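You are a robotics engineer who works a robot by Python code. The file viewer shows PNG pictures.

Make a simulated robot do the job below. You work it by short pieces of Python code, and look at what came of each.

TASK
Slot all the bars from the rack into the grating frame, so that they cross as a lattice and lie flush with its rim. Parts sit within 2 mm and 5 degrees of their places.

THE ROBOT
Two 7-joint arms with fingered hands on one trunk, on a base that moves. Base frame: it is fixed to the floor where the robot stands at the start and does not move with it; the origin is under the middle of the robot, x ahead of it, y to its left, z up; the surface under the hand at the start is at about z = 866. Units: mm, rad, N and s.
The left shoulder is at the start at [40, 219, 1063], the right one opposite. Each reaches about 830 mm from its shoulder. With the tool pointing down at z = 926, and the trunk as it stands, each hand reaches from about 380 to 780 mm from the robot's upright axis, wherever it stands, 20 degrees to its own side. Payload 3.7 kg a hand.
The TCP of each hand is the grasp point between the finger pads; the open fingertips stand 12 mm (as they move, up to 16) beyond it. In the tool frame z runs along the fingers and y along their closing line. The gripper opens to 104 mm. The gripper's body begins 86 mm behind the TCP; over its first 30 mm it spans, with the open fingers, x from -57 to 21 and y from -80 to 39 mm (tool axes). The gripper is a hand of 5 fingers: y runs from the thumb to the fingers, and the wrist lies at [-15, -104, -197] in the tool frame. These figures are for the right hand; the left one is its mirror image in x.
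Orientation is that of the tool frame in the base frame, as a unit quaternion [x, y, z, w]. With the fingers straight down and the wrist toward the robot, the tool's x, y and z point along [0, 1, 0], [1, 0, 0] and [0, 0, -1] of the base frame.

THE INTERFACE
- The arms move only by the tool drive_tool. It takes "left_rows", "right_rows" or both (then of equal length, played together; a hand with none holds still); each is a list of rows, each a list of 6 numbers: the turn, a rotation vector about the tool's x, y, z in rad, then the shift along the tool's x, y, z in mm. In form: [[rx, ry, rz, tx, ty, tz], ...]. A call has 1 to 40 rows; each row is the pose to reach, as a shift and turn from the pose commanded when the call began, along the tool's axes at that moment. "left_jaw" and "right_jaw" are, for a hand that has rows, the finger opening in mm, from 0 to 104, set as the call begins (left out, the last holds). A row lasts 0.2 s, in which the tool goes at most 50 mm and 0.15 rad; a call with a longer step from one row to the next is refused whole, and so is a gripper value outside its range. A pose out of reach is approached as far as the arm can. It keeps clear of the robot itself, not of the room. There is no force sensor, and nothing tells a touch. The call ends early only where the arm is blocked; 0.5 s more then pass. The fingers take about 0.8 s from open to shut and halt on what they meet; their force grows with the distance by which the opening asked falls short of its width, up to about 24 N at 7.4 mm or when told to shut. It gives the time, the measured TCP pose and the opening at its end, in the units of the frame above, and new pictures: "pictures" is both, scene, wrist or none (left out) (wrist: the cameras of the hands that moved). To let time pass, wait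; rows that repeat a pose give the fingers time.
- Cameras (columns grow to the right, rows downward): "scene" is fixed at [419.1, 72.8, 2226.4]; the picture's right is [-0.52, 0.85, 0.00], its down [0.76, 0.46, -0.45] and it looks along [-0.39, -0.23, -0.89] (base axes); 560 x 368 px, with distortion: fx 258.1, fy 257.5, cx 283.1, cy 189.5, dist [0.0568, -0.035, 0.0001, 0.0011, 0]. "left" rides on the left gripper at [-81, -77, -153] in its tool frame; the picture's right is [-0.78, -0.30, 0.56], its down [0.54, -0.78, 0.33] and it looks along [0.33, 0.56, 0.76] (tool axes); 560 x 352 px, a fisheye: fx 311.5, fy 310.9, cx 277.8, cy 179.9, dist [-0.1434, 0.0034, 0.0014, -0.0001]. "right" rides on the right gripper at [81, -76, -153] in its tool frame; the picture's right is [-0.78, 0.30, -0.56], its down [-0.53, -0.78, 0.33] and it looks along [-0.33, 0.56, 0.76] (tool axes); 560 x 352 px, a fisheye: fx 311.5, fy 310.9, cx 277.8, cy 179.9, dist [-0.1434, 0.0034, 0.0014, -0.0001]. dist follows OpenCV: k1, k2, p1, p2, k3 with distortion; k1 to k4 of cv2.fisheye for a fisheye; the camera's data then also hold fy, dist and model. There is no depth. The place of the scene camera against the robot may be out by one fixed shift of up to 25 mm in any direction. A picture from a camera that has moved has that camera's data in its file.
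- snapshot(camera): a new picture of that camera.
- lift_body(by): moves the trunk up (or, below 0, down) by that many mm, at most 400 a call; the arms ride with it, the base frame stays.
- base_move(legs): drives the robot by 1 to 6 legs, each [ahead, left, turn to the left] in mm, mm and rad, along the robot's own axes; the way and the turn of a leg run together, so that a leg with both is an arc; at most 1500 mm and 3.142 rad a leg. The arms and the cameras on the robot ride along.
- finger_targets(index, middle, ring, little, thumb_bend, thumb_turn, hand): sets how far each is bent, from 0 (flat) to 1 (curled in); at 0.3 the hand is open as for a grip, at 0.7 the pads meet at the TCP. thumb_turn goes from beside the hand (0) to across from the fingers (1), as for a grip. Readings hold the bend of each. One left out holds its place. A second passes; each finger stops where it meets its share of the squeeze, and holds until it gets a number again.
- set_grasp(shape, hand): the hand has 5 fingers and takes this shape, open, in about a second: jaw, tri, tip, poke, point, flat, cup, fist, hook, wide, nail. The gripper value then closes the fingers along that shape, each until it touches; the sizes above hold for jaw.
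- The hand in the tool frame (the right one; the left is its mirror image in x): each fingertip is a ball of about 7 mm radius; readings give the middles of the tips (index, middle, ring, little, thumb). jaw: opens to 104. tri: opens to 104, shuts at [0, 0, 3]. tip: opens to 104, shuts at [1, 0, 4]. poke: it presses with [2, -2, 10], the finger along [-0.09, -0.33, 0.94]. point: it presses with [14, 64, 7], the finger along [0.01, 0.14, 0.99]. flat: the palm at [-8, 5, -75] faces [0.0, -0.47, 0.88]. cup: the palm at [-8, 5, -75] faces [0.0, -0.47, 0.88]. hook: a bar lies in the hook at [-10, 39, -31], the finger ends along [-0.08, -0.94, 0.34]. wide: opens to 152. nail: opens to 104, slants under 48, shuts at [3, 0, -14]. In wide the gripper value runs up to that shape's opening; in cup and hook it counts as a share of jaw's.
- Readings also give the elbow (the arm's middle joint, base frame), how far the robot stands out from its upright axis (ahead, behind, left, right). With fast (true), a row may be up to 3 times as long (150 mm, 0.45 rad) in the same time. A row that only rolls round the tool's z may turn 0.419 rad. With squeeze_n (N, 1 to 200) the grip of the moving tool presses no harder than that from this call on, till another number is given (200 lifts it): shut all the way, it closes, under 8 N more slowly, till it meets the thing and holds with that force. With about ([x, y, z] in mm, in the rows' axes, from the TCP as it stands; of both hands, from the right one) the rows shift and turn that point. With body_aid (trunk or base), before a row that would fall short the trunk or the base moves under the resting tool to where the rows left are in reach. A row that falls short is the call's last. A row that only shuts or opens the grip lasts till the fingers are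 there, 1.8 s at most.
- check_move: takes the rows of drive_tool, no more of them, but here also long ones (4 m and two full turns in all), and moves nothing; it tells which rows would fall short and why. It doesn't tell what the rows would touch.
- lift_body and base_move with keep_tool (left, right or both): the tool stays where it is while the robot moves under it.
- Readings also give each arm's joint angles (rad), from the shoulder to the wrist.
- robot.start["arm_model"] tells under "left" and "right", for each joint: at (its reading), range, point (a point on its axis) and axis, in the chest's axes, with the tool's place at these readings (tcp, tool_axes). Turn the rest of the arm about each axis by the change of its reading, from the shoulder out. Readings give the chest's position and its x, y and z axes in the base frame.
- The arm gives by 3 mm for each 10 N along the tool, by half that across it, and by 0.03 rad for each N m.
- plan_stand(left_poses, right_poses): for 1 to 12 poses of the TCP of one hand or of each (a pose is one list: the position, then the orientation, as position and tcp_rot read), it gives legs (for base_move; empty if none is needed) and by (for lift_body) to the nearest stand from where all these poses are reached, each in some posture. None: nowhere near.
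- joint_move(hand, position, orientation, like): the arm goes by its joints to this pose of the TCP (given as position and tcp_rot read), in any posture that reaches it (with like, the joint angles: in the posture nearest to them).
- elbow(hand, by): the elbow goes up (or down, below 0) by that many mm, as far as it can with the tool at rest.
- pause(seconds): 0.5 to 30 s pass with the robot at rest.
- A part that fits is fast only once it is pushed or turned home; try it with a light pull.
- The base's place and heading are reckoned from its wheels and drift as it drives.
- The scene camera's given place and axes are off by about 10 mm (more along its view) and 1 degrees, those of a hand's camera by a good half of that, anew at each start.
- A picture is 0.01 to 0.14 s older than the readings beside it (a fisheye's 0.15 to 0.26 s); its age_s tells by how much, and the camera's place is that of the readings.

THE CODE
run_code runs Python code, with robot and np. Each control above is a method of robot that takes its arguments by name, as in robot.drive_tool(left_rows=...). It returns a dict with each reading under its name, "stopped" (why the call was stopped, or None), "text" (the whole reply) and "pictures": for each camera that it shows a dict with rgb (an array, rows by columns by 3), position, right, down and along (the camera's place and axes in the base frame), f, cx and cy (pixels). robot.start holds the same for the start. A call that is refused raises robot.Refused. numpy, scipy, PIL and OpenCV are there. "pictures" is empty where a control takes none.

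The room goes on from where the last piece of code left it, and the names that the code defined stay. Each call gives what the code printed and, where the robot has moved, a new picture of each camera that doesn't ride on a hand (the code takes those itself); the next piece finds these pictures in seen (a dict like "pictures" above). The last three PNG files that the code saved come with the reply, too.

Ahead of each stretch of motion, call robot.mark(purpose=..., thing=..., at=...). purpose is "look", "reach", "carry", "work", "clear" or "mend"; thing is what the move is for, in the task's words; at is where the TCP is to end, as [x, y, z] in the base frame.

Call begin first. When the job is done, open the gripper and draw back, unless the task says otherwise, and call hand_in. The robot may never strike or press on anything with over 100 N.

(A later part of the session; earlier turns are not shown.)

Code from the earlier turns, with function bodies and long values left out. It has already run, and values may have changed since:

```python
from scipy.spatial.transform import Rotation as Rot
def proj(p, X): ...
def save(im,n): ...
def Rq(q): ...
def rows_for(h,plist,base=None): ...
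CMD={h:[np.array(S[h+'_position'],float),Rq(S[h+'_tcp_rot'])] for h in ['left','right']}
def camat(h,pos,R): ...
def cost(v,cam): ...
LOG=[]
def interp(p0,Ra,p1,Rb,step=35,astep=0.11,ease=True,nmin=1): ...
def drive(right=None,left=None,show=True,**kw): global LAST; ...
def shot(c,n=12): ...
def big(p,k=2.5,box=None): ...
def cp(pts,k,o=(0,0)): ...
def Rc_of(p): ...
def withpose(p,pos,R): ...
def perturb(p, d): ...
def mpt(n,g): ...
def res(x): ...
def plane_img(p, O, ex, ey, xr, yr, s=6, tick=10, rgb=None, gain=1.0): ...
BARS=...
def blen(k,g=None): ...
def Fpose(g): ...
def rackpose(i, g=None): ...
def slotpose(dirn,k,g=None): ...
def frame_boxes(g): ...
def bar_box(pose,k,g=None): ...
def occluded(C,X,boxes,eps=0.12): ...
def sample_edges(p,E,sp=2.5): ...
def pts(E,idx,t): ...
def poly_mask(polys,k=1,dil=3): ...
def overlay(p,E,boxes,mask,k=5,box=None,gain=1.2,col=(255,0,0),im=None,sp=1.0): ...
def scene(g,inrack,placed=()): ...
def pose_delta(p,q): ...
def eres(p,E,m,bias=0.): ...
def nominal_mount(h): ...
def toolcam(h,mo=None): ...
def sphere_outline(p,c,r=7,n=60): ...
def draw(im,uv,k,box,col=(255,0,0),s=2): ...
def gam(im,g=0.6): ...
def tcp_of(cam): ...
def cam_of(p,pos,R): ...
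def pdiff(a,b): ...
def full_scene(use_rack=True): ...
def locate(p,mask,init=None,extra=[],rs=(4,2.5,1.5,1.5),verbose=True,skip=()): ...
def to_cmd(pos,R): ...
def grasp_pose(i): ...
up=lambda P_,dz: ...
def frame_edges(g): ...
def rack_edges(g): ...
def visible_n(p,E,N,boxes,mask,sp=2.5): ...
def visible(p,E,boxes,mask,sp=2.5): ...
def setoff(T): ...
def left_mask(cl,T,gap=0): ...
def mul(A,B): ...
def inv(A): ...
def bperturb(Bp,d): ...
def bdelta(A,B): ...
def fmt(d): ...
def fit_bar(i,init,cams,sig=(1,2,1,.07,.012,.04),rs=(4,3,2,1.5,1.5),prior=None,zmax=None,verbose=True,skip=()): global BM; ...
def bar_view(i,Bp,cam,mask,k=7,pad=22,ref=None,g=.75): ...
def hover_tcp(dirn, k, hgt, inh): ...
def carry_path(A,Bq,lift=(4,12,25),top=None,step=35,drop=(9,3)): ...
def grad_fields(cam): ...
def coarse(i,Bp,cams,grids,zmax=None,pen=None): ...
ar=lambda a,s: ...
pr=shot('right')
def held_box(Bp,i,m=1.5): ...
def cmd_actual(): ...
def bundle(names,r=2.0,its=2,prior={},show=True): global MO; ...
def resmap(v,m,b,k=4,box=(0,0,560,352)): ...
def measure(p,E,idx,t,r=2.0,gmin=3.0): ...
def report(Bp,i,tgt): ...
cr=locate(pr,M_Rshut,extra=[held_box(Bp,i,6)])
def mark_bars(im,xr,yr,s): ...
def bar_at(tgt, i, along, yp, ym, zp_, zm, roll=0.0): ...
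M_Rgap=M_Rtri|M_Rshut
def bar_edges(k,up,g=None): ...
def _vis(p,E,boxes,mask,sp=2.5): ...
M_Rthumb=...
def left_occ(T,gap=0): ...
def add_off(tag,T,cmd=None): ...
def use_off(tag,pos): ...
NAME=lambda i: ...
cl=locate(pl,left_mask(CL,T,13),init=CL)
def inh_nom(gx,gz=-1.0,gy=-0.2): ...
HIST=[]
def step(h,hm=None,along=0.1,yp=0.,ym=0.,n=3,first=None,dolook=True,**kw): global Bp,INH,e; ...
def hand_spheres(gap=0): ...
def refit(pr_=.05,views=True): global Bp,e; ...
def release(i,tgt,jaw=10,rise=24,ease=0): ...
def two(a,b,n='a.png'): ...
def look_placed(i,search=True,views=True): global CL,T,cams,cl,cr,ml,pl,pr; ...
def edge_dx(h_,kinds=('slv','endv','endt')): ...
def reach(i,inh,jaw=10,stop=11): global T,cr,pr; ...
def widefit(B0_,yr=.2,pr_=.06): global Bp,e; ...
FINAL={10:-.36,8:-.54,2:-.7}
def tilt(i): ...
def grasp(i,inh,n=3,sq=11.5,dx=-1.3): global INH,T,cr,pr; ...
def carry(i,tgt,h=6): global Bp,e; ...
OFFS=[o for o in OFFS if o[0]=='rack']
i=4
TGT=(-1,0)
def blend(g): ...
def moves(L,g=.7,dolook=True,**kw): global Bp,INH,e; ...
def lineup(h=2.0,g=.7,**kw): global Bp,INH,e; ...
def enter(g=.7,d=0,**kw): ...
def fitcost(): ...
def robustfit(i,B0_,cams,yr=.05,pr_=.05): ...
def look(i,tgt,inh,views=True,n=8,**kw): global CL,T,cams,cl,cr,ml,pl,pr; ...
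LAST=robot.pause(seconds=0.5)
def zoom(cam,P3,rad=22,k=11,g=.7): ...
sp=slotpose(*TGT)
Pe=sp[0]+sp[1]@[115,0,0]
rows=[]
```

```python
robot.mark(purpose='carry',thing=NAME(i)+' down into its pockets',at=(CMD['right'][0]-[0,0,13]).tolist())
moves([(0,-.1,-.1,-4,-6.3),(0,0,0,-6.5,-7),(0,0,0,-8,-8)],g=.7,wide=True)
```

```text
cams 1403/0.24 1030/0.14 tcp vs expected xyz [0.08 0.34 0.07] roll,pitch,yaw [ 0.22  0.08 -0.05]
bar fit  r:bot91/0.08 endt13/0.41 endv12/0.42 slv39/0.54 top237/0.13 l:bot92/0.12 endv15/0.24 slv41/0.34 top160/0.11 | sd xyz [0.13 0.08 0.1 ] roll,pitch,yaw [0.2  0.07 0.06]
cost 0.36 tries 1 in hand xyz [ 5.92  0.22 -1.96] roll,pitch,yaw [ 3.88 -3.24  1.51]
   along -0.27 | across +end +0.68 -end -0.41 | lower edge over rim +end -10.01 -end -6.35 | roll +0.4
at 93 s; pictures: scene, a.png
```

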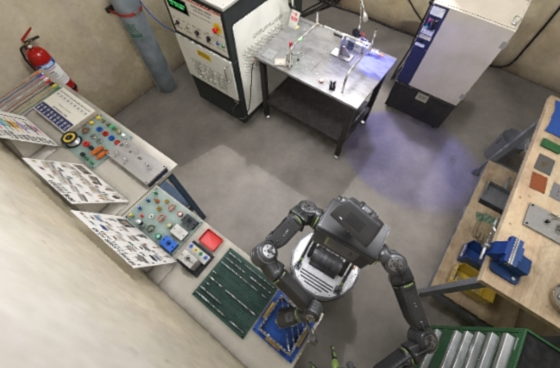

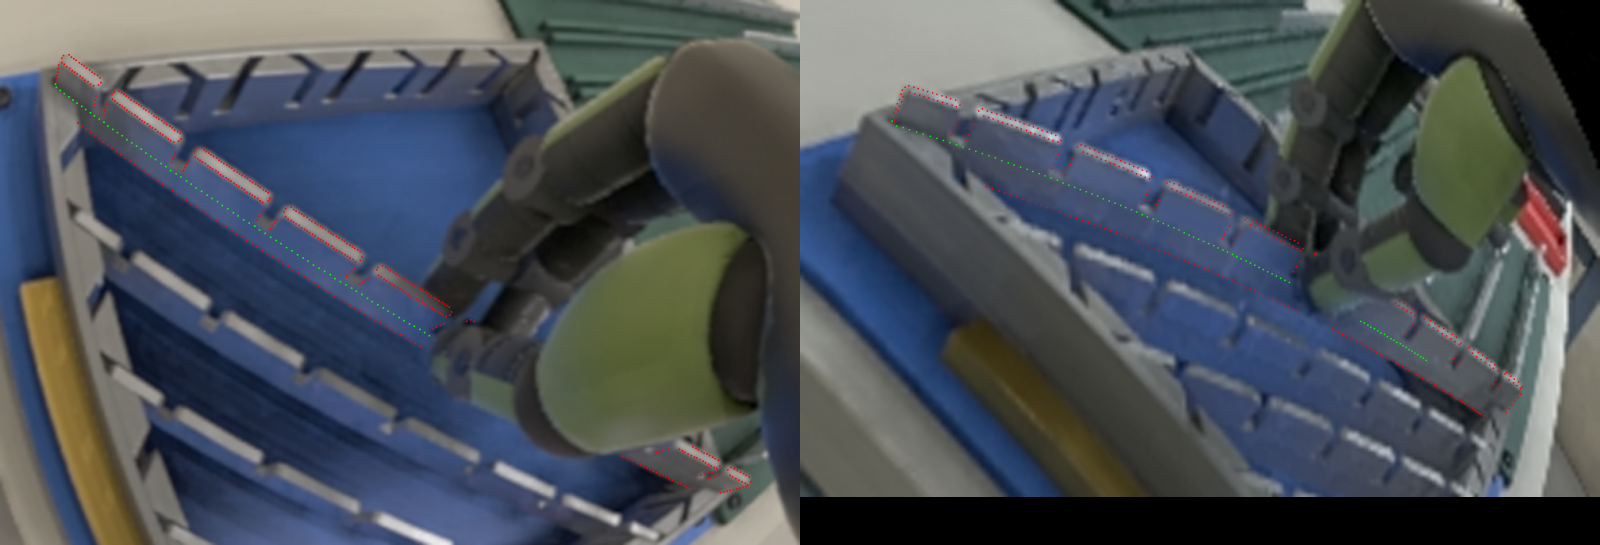

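```python
step(-17.5,n=3,along=0,dolook=False); release(i,TGT); Bp,e=look_placed(i); FINAL[i]=e; print(FINAL)
```

```text
[[8.5, 11.9, 3.2], [-8.8, 12.5, 3.7]] [0.5, -13.8, 3.1]
cams 1199/0.53 1171/0.14 tcp vs expected xyz [0.03 0.33 0.53] roll,pitch,yaw [-0.26  0.01  0.23]
bar fit  r:bot85/0.08 endt14/0.34 slv30/0.50 top199/0.15 l:slv31/0.55 top138/0.14 | sd xyz [0.16 0.11 0.14] roll,pitch,yaw [0.23 0.11 0.08]
   along +0.41 | across +end +2.20 -end +0.66 | lower edge over rim +end -19.53 -end -18.49 | roll +0.0
{10: -0.36, 8: -0.54, 2: -0.7, 11: np.float64(0.0020192314697737856), 4: array([  0.408,   2.196,   0.659, -19.529, -18.49 ,   0.007])}
at 96 s; pictures: scene, b.png
```

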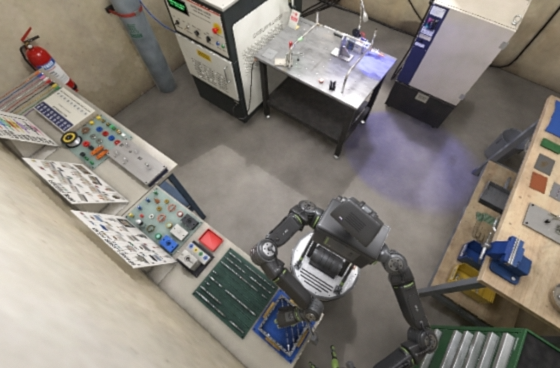

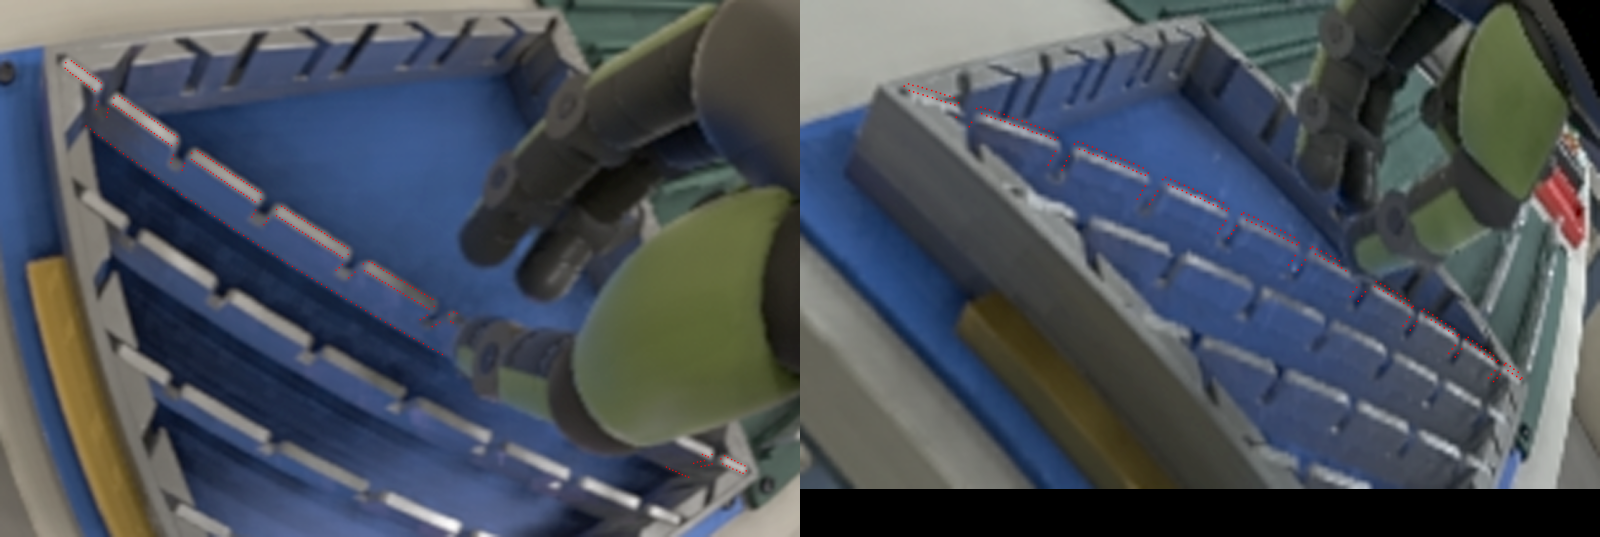

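```python
Bp,e=look_placed(i); FINAL[i]=e[0]
```

```text
cams 1190/0.52 1174/0.15 tcp vs expected xyz [0.05 0.35 0.54] roll,pitch,yaw [-0.26 -0.01  0.23]
bar fit  r:bot85/0.10 endt14/0.34 slv32/0.49 top199/0.16 l:slv31/0.56 top139/0.13 | sd xyz [0.16 0.11 0.14] roll,pitch,yaw [0.23 0.11 0.08]
   along +0.42 | across +end +2.19 -end +0.70 | lower edge over rim +end -19.53 -end -18.50 | roll -0.0
at 96 s; pictures: b.png
```

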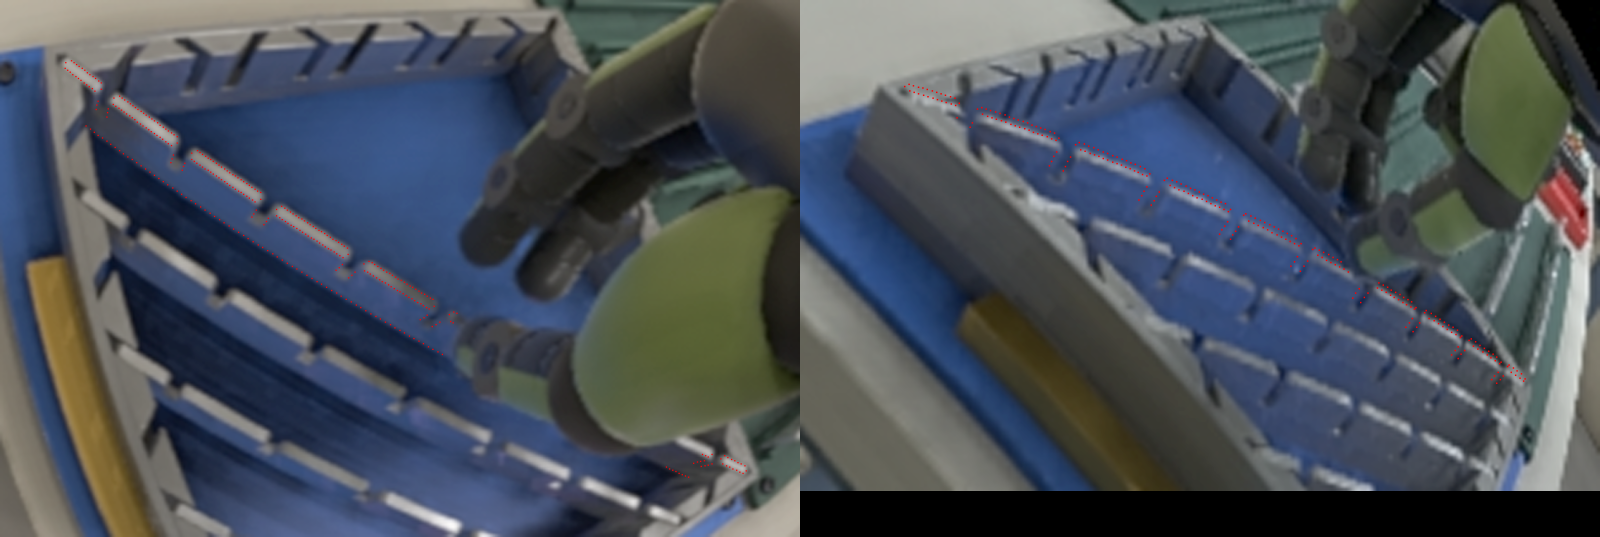

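```python
E,N,B=full_scene(); save(overlay(cr,E,B,M_Rgap,3,(0,0,560,352),sp=2),'c.png')
for rs in [(6,4,2.5,1.5,1.5),(8,6,4,2.5,1.5,1.5),(2.5,1.5,1.5)]:
    c_=locate(pr,M_Rgap,rs=rs,verbose=False); print(rs,c_['fit'],fmt(bdelta(cmd_actual(),tcp_of(c_))))
```

```text
(6, 4, 2.5, 1.5, 1.5) (1496, 0.22397611762748518) xyz [-0.93 -0.24  3.59] roll,pitch,yaw [-0.21 -0.37  0.19]
(8, 6, 4, 2.5, 1.5, 1.5) (1494, 0.2269054081781176) xyz [-0.94 -0.25  3.6 ] roll,pitch,yaw [-0.21 -0.37  0.19]
(2.5, 1.5, 1.5) (1102, 0.4162574302088601) xyz [-1.07  2.83  0.79] roll,pitch,yaw [-0.03 -0.66  0.33]
at 96 s; pictures: c.png
```

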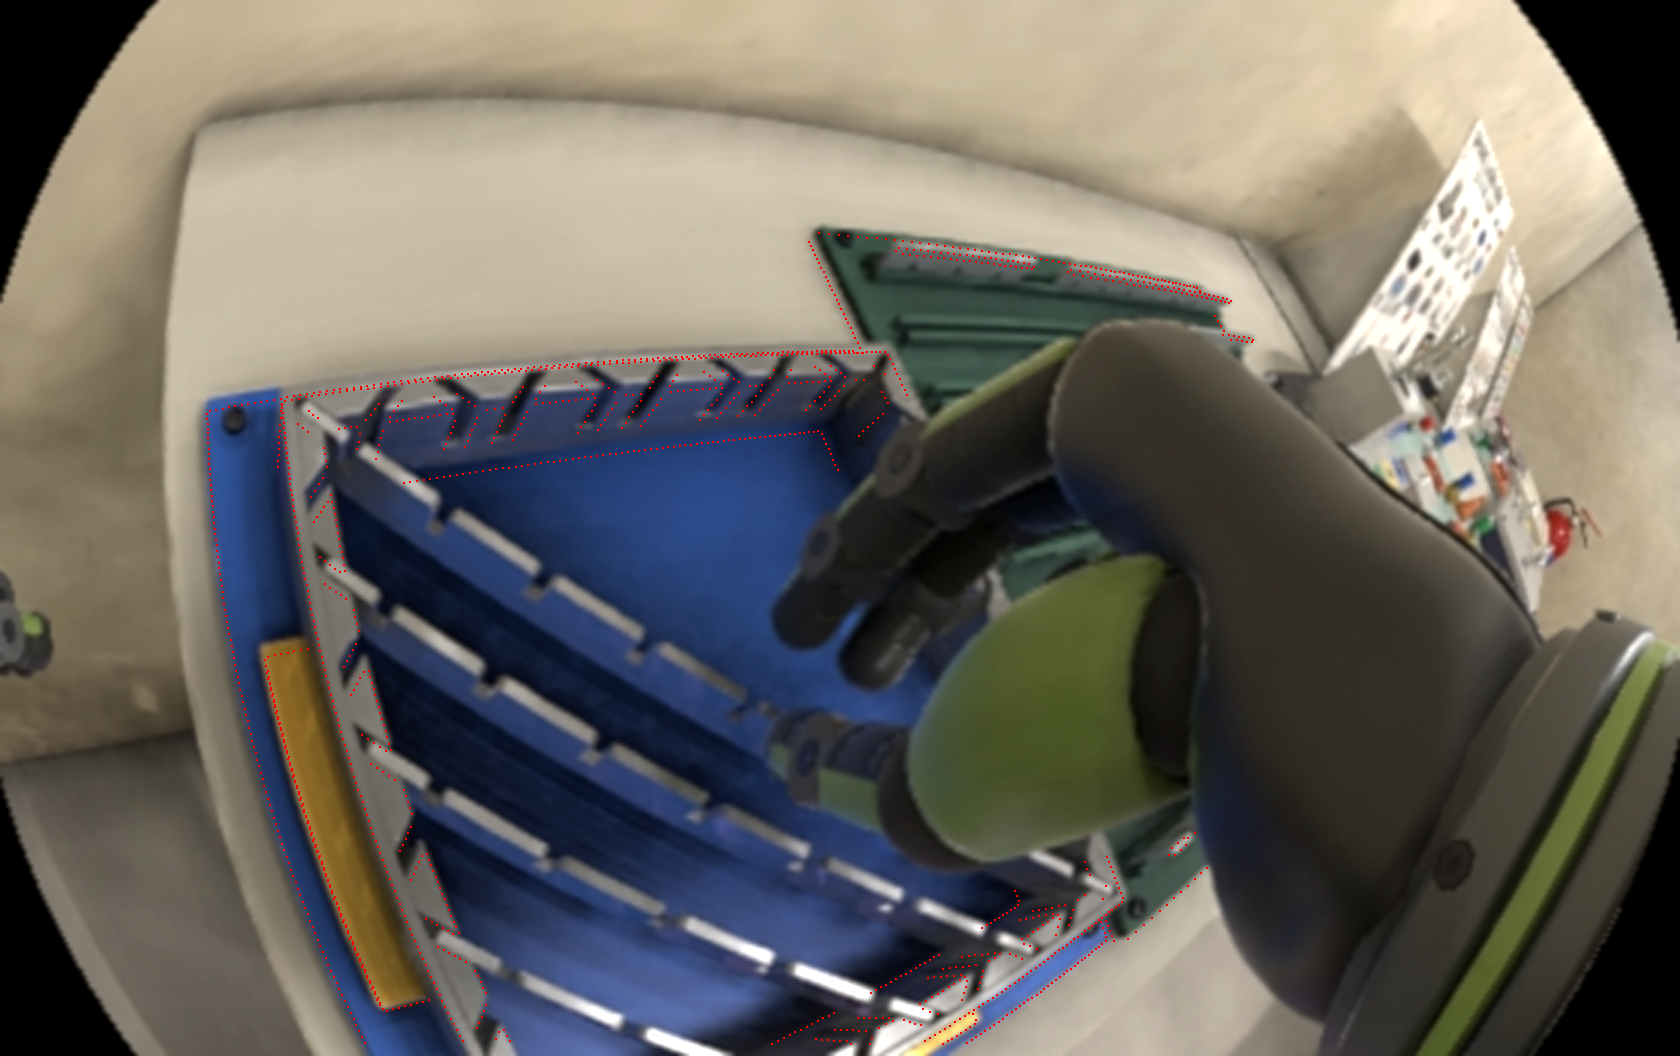

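```python
_locate0=locate
def locate(p,mask,init=None,extra=[],rs=(4,2.5,1.5,1.5),verbose=True,skip=()):
    c=_locate0(p,mask,init,extra,rs,verbose,skip); lim=.29 if p['hand']=='right' else .2
    for rs2 in [(6,4,2.5,1.5,1.5),(9,6,4,2.5,1.5,1.5)]:
        if c['fit'][1]<lim: break
        c2=_locate0(p,mask,init,extra,rs2,verbose,skip)
        if c2['fit'][1]<c['fit'][1] and c2['fit'][0]>.8*c['fit'][0]: c=c2
    return c
Bp,e=look_placed(i); FINAL[i]=e[0]
print(np.array(LAST['right_position'])-CMD['right'][0], LAST['text'][:1500])
```

```text
cams 1497/0.23 1160/0.14 tcp vs expected xyz [-0.93 -0.24  3.59] roll,pitch,yaw [-0.21 -0.37  0.19]
bar fit  r:bot83/0.07 endt13/0.69 slv30/0.42 top188/0.17 l:slv43/0.17 top165/0.11 | sd xyz [0.17 0.1  0.12] roll,pitch,yaw [0.22 0.1  0.08]
   along -0.47 | across +end +0.21 -end -0.03 | lower edge over rim +end -20.18 -end -20.03 | roll -0.5
[-0.389 -0.501  0.058] t: 96.4
left_position: [471.3, 305.5, 858.6]
left_tcp_rot: [0.767, 0.526, -0.337, 0.146]
left_finger_gap: 103.8
left_shape: jaw
left_bend: [0.3, 0.3, 0.3, 0.3, 0.3, 0.97]
left_fingertips: [[-6.1, 57.7, 2.4], [10.8, 58.6, 4.2], [28.1, 60.7, -0.9], [43.3, 56.8, -18.6], [0.3, -58.8, 2.2]]
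left_joint angles: [1.122, 0.873, -1.072, 1.518, 1.845, -1.044, 0.316]
left_elbow: [193.4, 610.8, 977.0]
right_position: [443.9, 98.2, 920.8]
right_tcp_rot: [0.934, 0.356, 0.036, 0.024]
right_finger_gap: 9.6
right_shape: tri
right_bend: [0.66, 0.66, 0.95, 0.96, 0.66, 1.0]
right_fingertips: [[8.5, 11.9, 3.2], [-8.8, 12.5, 3.7], [-24.9, -7.1, -54.9], [-36.1, -8.0, -61.4], [0.5, -13.8, 3.1]]
right_joint angles: [2.037, 0.19, -1.951, 1.74, -1.723, 1.677, -0.829]
right_elbow: [275.5, -104.3, 1198.8]
right joints allow a turn about the tool's z of: [4.363, -1.745]
trunk travel left (down, up): [-300.0, 171.0]
robot x, y, heading: [-49.2, 157.7, -0.001]
stands out: [607.0, 398.0, 528.0, 321.0]
chest position: [-47.4, 160.1, 1062.5]
chest axes: [[1.0, -0.0042, -0.002], [0.0041, 1.0, -0.0013], [0.002, 0.0013, 1.0]]
at 96 s; pictures: b.png
```

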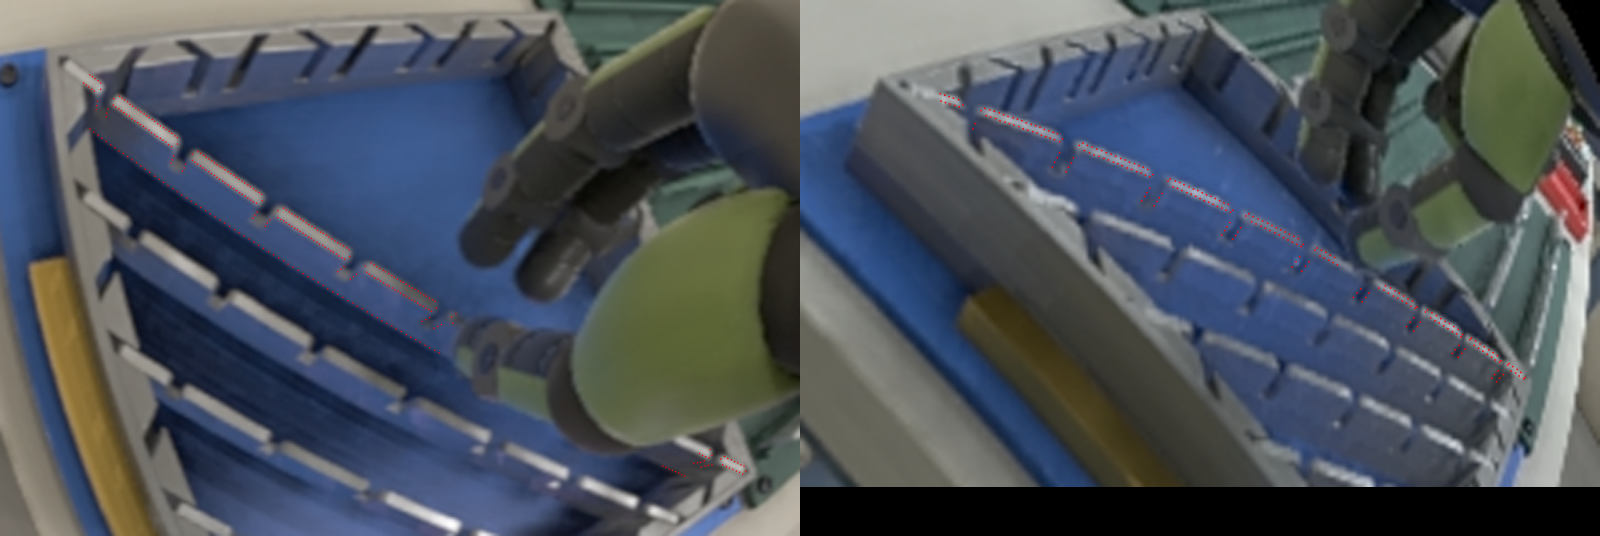

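```python
np.set_printoptions(precision=2,suppress=True,linewidth=200)
print(len(LOG),len(HIST),len(OFFS))
last=None
for h in HIST:
    js=[j for j,(c,r) in enumerate(LOG) if np.allclose(c['right'][0],h['cmd'][0])]
    j=js[0]
    if j==last: continue
    last=j
    dc=h['cmd'][0]-LOG[j-1][0]['right'][0]; dw=np.degrees(Rot.from_matrix(h['cmd'][1]@LOG[j-1][0]['right'][1].T).as_rotvec())
    o=h['T'][0]-h['cmd'][0]; w=np.degrees(Rot.from_matrix(h['T'][1]@h['cmd'][1].T).as_rotvec())
    dq=(np.array(LOG[j][1]['right_joint angles'])-LOG[j-1][1]['right_joint angles'])*1000
    print(h['i'],j,'dc',dc,dw,'| off',o,w,'| dq',dq.round().astype(int))
```

```text
59 31 17
8 16 dc [-82.43 227.98  39.04] [  0.08  -0.14 -44.8 ] | off [ 0.51 -2.14  0.02] [-0.13  0.09  0.05] | dq [ -77 -930  326 -403  544  800  998]
8 17 dc [-0.98  1.91 -6.95] [-0.17 -1.98 -0.88] | off [ 0.76 -2.69  0.2 ] [-0.03  0.17  0.06] | dq [-54  -7  32  12 -57  54  51]
8 18 dc [-0.58  0.52 -5.14] [-0.51  0.09 -0.27] | off [ 1.08 -1.66  0.87] [-0.   -0.23  0.28] | dq [-33  -4  17  -5 -33  33   0]
8 19 dc [-0.44 -0.91 -4.47] [-0.03  0.4  -0.23] | off [ 1.41 -1.63  3.11] [-0.29 -0.26  0.05] | dq [-6 -3 -5 -5  5  3  5]
2 24 dc [-130.57  248.96   39.39] [  0.27   0.01 -45.16] | off [ 1.86 -1.76 -0.16] [-0.34  0.11 -0.08] | dq [  71 -830  168  -30  377  885 1258]
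2 25 dc [-0.93  0.09 -6.83] [-0.34  0.18 -0.89] | off [ 1.82 -1.74 -0.02] [-0.09 -0.07 -0.03] | dq [-12  -7  -7  -1   0   4  23]
2 26 dc [ 1.31 -0.15 -1.09] [ 0.79 -0.4   1.97] | off [ 1.51 -2.47  0.45] [-0.11  0.07 -0.2 ] | dq [  2  19   2  24 -21 -25 -14]
2 27 dc [-0.29  0.44 -4.96] [ 0.06 -0.1  -0.01] | off [ 0.91 -1.89 -0.23] [-0.1   0.14 -0.14] | dq [-11  -5  -7   2  -5  -5  10]
2 28 dc [ 0.58 -0.34 -2.28] [-1.5   1.14  0.08] | off [ 0.8  -1.88  1.61] [ 0.33 -0.77  0.19] | dq [ -1 -14  -5 -21   9  12 -26]
11 34 dc [ 12.85 354.46  38.4 ] [  0.06  -0.13 -44.96] | off [ 2.92  0.13 -0.53] [-0.07  0.18  0.1 ] | dq [ -125 -1379   222  -375   327   789  1534]
11 35 dc [-0.92 -1.19 -5.66] [-0.29 -1.94  0.1 ] | off [ 2.09 -1.61 -0.73] [-0.17 -0.12  0.09] | dq [ -2   2 -16  45 -32  -3  52]
11 36 dc [ 0.94  1.65 -4.44] [ 0.18  0.36 -0.04] | off [ 1.17 -1.51  1.64] [-0.03 -0.21  0.13] | dq [-5 -2  0 -5  2 -4  0]
11 37 dc [ 0.17 -0.21  4.83] [ 0.36 -0.18 -3.03] | off [ 1.03 -2.07 -0.67] [-0.36  0.13 -0.04] | dq [ -2 -14   6 -32  28  28  28]
11 38 dc [0.94 0.1  3.76] [-1.33  1.45 -3.72] | off [ 1.71 -0.84 -0.34] [-0.26 -0.2   0.02] | dq [ 14 -43 -23 -76  65  21  -2]
11 39 dc [-0.65 -1.2  -4.66] [2.4  1.25 3.67] | off [ 0.99 -0.93  0.7 ] [-0.29 -0.18 -0.25] | dq [ -5  49  12  49 -23 -52 -36]
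11 40 dc [ 0.41 -0.14 -6.02] [ 1.33 -1.27  0.24] | off [ 1.38 -0.27  1.04] [-0.46  0.11  0.09] | dq [ -7  15  -5  33 -25 -25  29]
4 46 dc [-65.93 259.22  38.51] [ -0.72   0.41 -45.06] | off [ 0.52  0.7  -0.  ] [-0.33 -0.08  0.01] | dq [   9 -918  178 -135  334  843 1246]
4 47 dc [ 0.18 -2.04 -4.49] [ 1.11 -1.66  0.4 ] | off [ 0.27 -0.7  -0.84] [-0.27  0.09  0.1 ] | dq [ -4  24  -7  40 -32 -26  37]
4 48 dc [ 0.69  0.61 -6.62] [ 0.66 -0.66 -0.01] | off [ 0.57 -1.01  1.27] [-0.45 -0.04 -0.04] | dq [ -7   2  -7  14 -17  -9  24]
4 49 dc [-0.51  0.02 -4.43] [ 1.11 -1.55 -0.25] | off [ 1.01 -1.57  0.98] [-0.25 -0.22  0.21] | dq [ -5  14  -5  32 -30 -19  46]
4 50 dc [0.36 1.11 5.22] [ 0.09 -2.41  0.11] | off [ 0.95 -1.38 -0.96] [-0.6   0.25  0.  ] | dq [ 10   0   0  24 -17   4  35]
4 51 dc [-1.68 -0.27  0.29] [-1.09  0.56  0.55] | off [ 2.02 -2.01  0.28] [ 0.02 -0.29 -0.1 ] | dq [  4  -7  -2  -3   1   8 -13]
4 52 dc [-1.05  0.36 -0.2 ] [-0.39  0.63  0.39] | off [ 2.63 -1.85  0.77] [ 0.08 -0.42 -0.01] | dq [  0  -5   2  -7   9   4 -19]
4 53 dc [-0.25  0.17 -1.92] [0.45 1.03 0.48] | off [ 1.26 -0.93  1.74] [-0.07 -0.16  0.09] | dq [ -4  10   5   2   5 -10 -17]
4 54 dc [ 1.28 -1.68 -1.26] [-0.09  0.36 -0.87] | off [ 1.52 -1.09  0.69] [-0.17 -0.03  0.04] | dq [ -7  -5  -3 -16   9   5   0]
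4 55 dc [-0.3   0.4   0.01] [0.31 0.97 0.39] | off [ 1.28 -0.6   0.44] [ 0.04 -0.35  0.12] | dq [ -1   7   5  -7   9  -7 -25]
4 56 dc [ 0.7  -0.3  -3.84] [ 0.6   1.66 -0.05] | off [ 1.64 -0.95  0.47] [ 0.19 -0.16  0.16] | dq [-13  10   5 -18  12 -12 -26]
at 96 s; pictures: none, as the robot has not moved
```

```python
i=16; TGT=(-1,1); INH=inh_nom(4.6); print(BARS[i],NAME(i))
reach(i,INH); grasp(i,INH)
save(bar_view(i,rackpose(i),cr,M_Rthumb),'c.png')
```

```text
(8, 1, 1, 1) 187 mm notch-up bar
cam 1354/0.19 tcp vs aim xyz [-0.74  0.52 -0.19] roll,pitch,yaw [-0.2   0.05  0.08] [2.236, 1.379, -2.18, 2.492, -2.171, 1.241, -1.845]
cam 1302/0.26 tcp vs aim xyz [-0.63 -1.21  1.26] roll,pitch,yaw [-0.08  0.03  0.07] [[9.7, 5.2, 3.8], [-8.8, 6.2, 4.5]] [0.2, -7.0, 2.6]
vs rack xyz [ 0.11 -0.01 -0.04] roll,pitch,yaw [ 0.15 -0.09 -0.13] | in hand xyz [ 5.34  1.01 -2.29] roll,pitch,yaw [ 5.44 -0.12 -0.21]
at 102 s; pictures: scene, c.png
```

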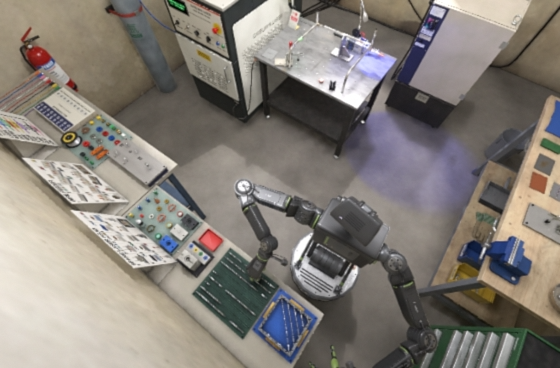

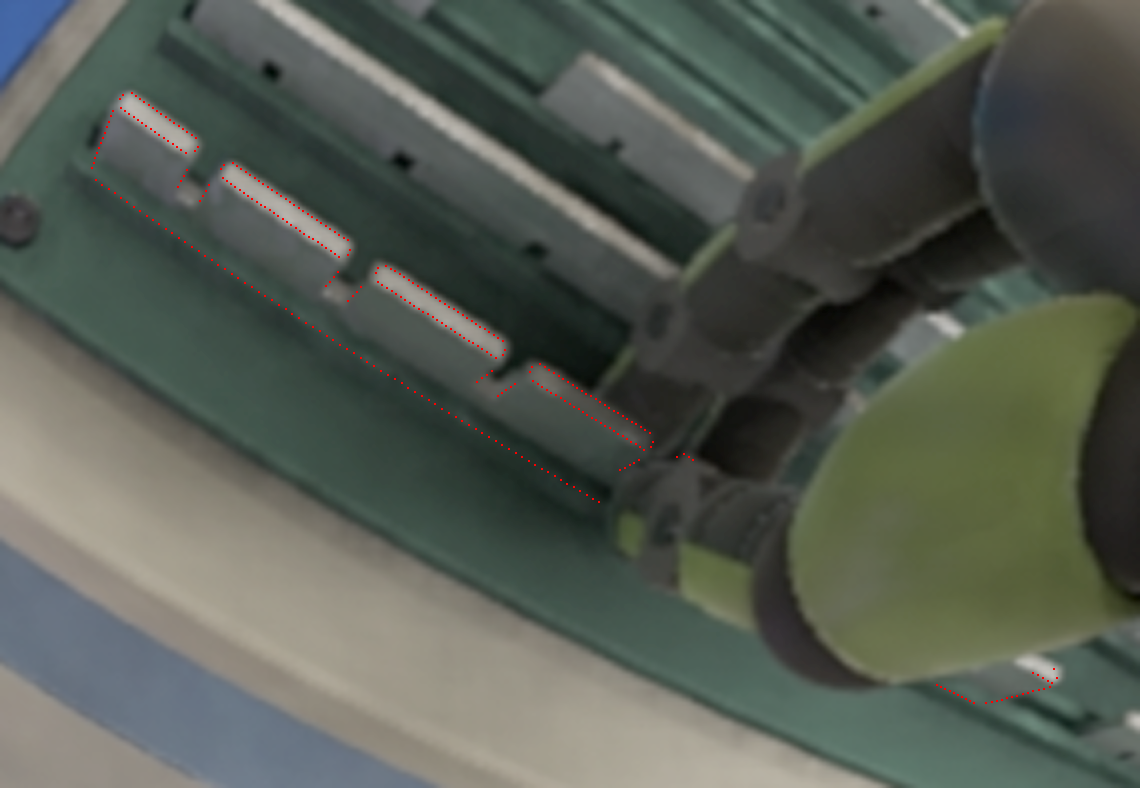

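```python
carry(i,TGT,h=5)
```

```text
[[9.7, 5.2, 3.8], [-9.0, 6.7, 2.8]] [-0.3, -6.8, 2.3] [1.99, 0.202, -1.934, 1.66, -1.758, 1.737, -0.93]
cams 1108/0.18 1019/0.15 tcp vs expected xyz [0.22 0.29 0.47] roll,pitch,yaw [-0.01  0.18 -0.38]
bar fit  r:bot83/0.10 endt9/0.43 endv21/0.23 slv26/0.64 top172/0.14 l:bot85/0.11 endv26/0.28 slv27/0.32 top114/0.22 | sd xyz [0.11 0.09 0.11] roll,pitch,yaw [0.23 0.1  0.07]
cost 0.45 tries 1 in hand xyz [ 5.34  0.54 -2.78] roll,pitch,yaw [ 4.75 -1.08 -0.46]
   along -0.43 | across +end -2.00 -end +0.61 | lower edge over rim +end 2.81 -end 8.91 | roll -0.5
at 106 s; pictures: scene, a.png
```

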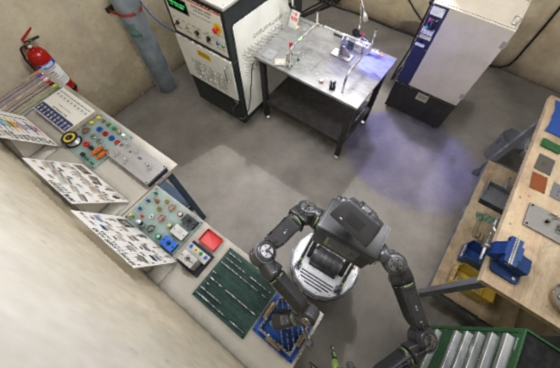

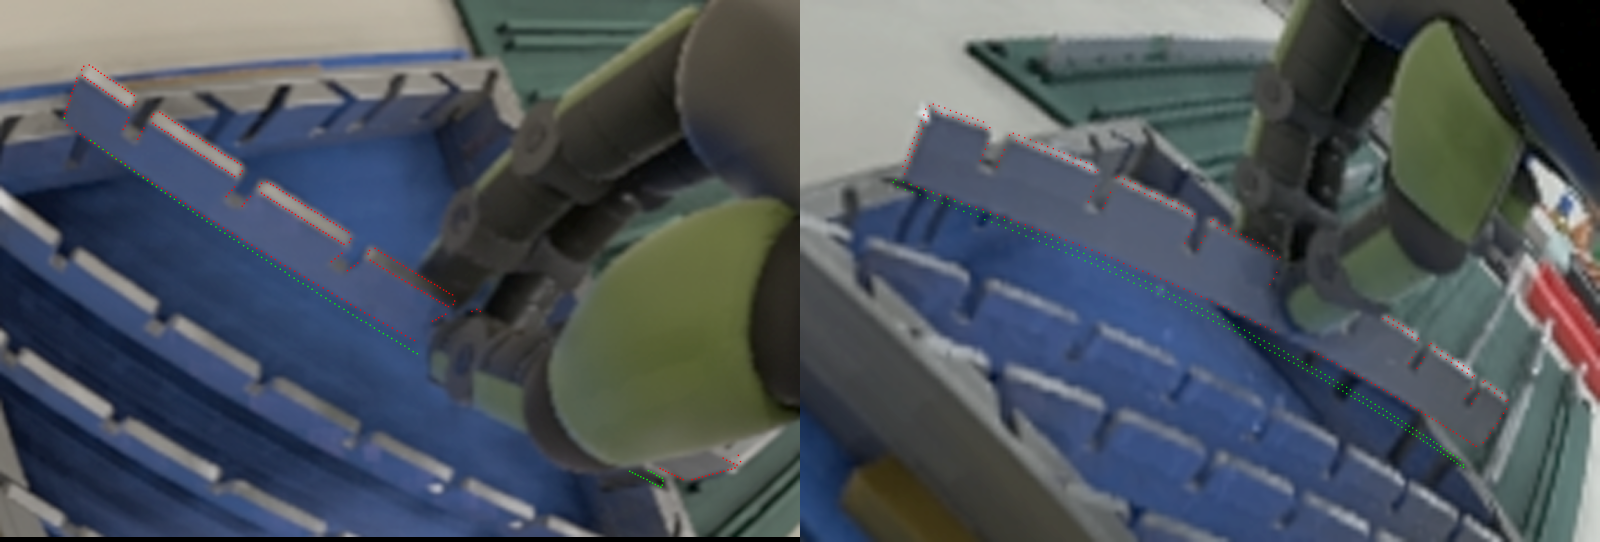

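```python
lineup(1.8)
```

```text
cams 1183/0.18 1006/0.15 tcp vs expected xyz [-0.76 -0.32 -0.63] roll,pitch,yaw [-0.04 -0.43 -0.02]
bar fit  r:bot83/0.10 endt9/0.49 endv20/0.15 slv28/0.65 top172/0.15 l:bot88/0.10 endv27/0.36 slv28/0.28 top114/0.24 | sd xyz [0.11 0.09 0.11] roll,pitch,yaw [0.24 0.1  0.08]
cost 0.51 tries 3 in hand xyz [ 5.38  0.49 -2.83] roll,pitch,yaw [ 4.72 -1.15 -0.39]
   along -1.17 | across +end -0.27 -end -0.54 | lower edge over rim +end 1.59 -end 6.23 | roll -0.1
at 107 s; pictures: scene, a.png
```

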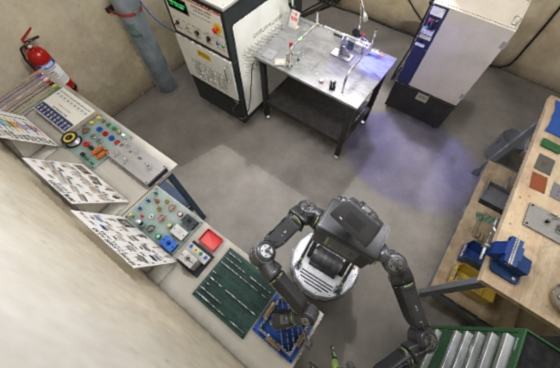

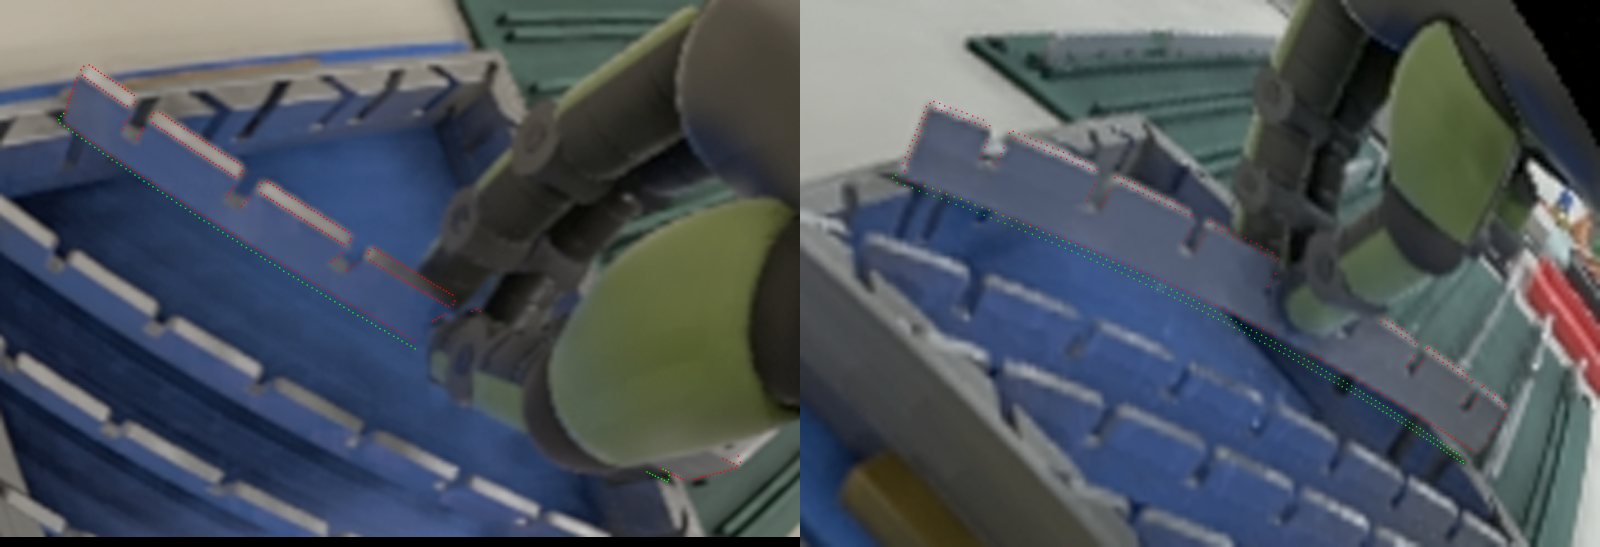

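```python
enter(g=.85)
```

```text
cams 1193/0.17 997/0.14 tcp vs expected xyz [-0.17 -0.44  0.06] roll,pitch,yaw [ 0.17 -0.05  0.13]
bar fit  r:bot79/0.09 endt8/0.69 endv17/0.34 slv26/0.48 top174/0.13 l:bot83/0.10 endv23/0.16 slv26/0.28 top113/0.23 | sd xyz [0.12 0.09 0.11] roll,pitch,yaw [0.22 0.1  0.08]
cost 0.42 tries 1 in hand xyz [ 5.32  0.45 -2.93] roll,pitch,yaw [ 4.2  -1.3  -0.29]
   along +0.01 | across +end +0.05 -end -0.73 | lower edge over rim +end -3.59 -end -2.73 | roll -0.3
at 108 s; pictures: scene, a.png
```

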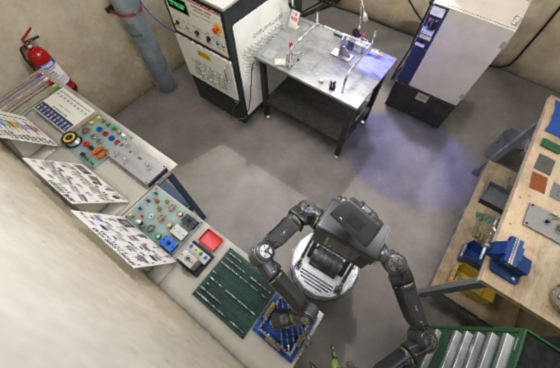

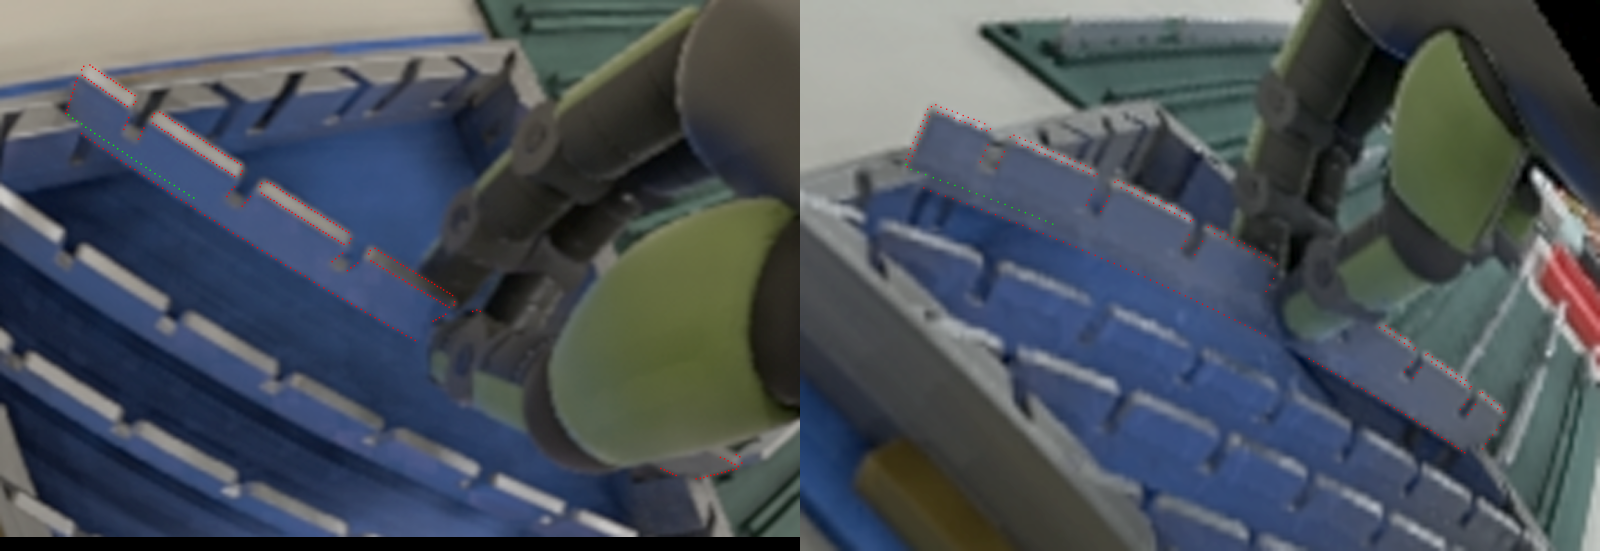

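```python
step(-18,n=4,along=0,dolook=False); release(i,TGT); Bp,e=look_placed(i); FINAL[i]=e[0]
```

```text
[[9.1, 13.1, 3.6], [-8.9, 11.4, 3.8]] [-0.1, -12.9, 3.2]
cams 1267/0.17 1144/0.15 tcp vs expected xyz [-0.33  0.34  0.48] roll,pitch,yaw [-0.    0.54  0.21]
bar fit  r:bot81/0.07 endt8/0.61 slv23/0.32 top139/0.18 l:slv37/0.21 top129/0.13 | sd xyz [0.2  0.13 0.14] roll,pitch,yaw [0.23 0.15 0.13]
   along -0.06 | across +end +0.32 -end +0.28 | lower edge over rim +end -20.39 -end -20.06 | roll -0.4
at 111 s; pictures: scene, b.png
```

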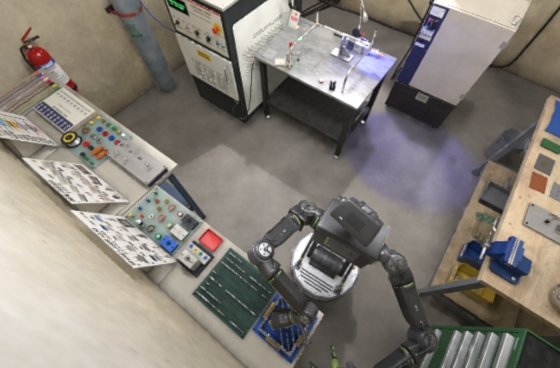

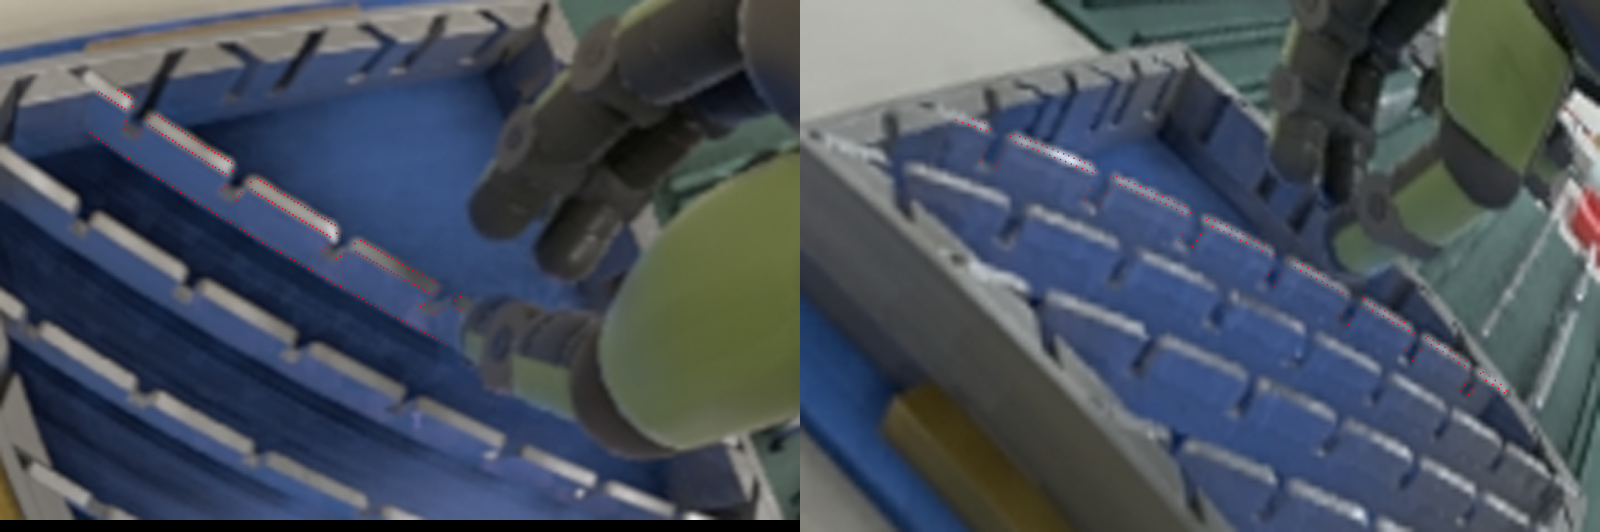

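```python
i=15; TGT=(-1,2); INH=inh_nom(4.6); print(BARS[i],NAME(i))
reach(i,INH); grasp(i,INH); carry(i,TGT,h=5)
```

```text
(7, -1, 2, 1) 135 mm notch-up bar
cam 1248/0.13 tcp vs aim xyz [-0.86  1.06 -0.31] roll,pitch,yaw [ 0.28  0.06 -0.21] [2.234, 1.726, -2.084, 2.183, -1.969, 1.126, -2.527]
cam 1126/0.14 tcp vs aim xyz [ 1.19 -0.39  0.78] roll,pitch,yaw [-0.05  0.29  0.32] [[8.2, 6.0, 4.0], [-8.7, 6.8, 3.3]] [0.8, -7.3, 1.9]
vs rack xyz [-0.05  1.38 -0.06] roll,pitch,yaw [2.04 0.01 0.22] | in hand xyz [ 3.38  1.55 -1.69] roll,pitch,yaw [ 7.29 -0.3  -0.08]
[[9.2, 5.6, 3.8], [-8.5, 5.4, 4.6]] [-0.2, -7.2, 2.4] [1.967, 0.239, -1.925, 1.614, -1.794, 1.733, -1.004]
cams 1021/0.19 1037/0.15 tcp vs expected xyz [ 0.94 -1.25 -0.28] roll,pitch,yaw [ 0.22  0.23 -0.15]
bar fit  r:bot63/0.11 endt6/0.29 endv22/0.45 slv16/0.43 top112/0.12 l:bot60/0.10 endv23/0.34 slv18/0.13 top77/0.32 | sd xyz [0.1  0.17 0.15] roll,pitch,yaw [0.3  0.2  0.22]
cost 0.52 tries 3 in hand xyz [ 3.23  0.69 -2.52] roll,pitch,yaw [ 6.44  0.16 -0.63]
   along +0.60 | across +end -4.04 -end -2.16 | lower edge over rim +end 5.69 -end 7.85 | roll +1.5
at 121 s; pictures: scene, a.png
```

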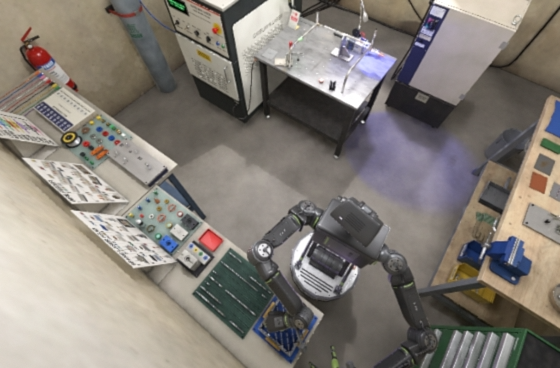

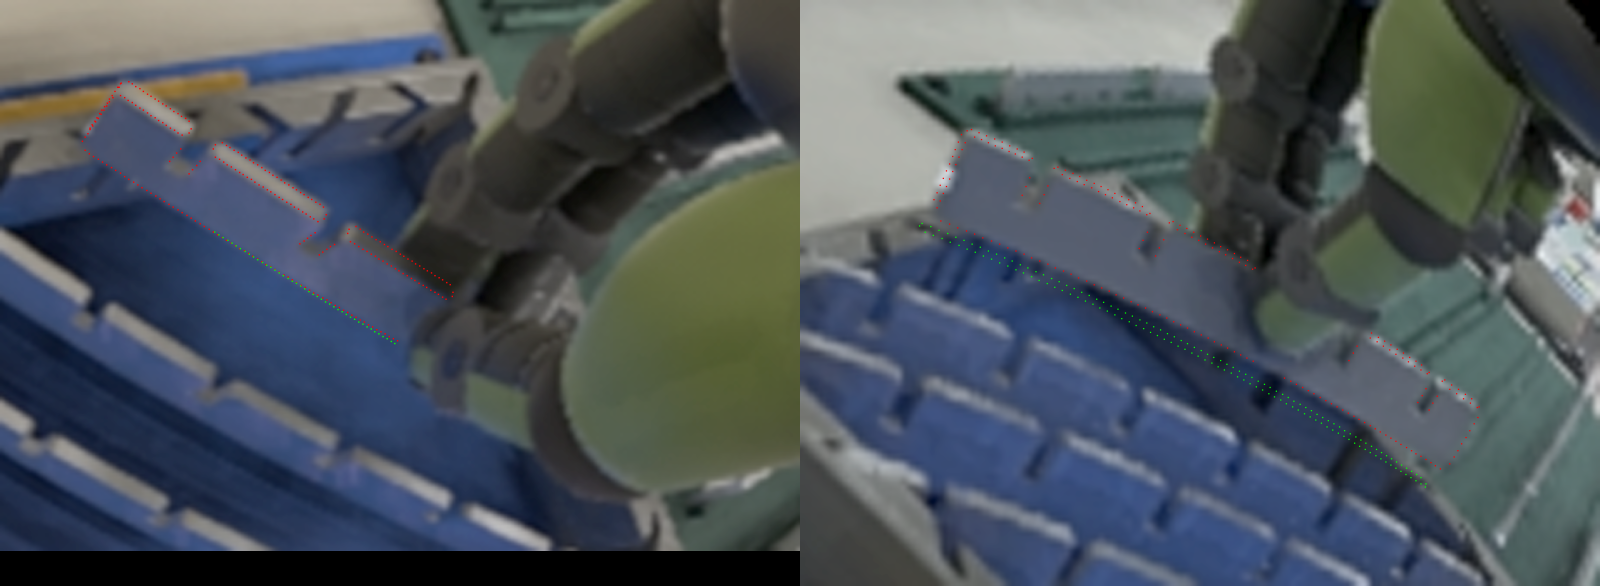

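```python
lineup(1.8,g=.85)
```

```text
cams 1033/0.17 1022/0.15 tcp vs expected xyz [-0.87  0.84 -0.61] roll,pitch,yaw [ 0.42 -0.02  0.1 ]
bar fit  r:bot60/0.09 endt6/0.53 endv22/0.31 slv16/0.49 top111/0.13 l:bot58/0.09 endv24/0.27 slv18/0.16 top75/0.28 | sd xyz [0.09 0.17 0.15] roll,pitch,yaw [0.3  0.2  0.21]
cost 0.51 tries 3 in hand xyz [ 3.21  0.75 -2.4 ] roll,pitch,yaw [ 6.62 -0.2  -0.4 ]
   along -1.31 | across +end +1.05 -end +0.24 | lower edge over rim +end 2.01 -end 5.82 | roll +0.6
at 122 s; pictures: scene, a.png
```

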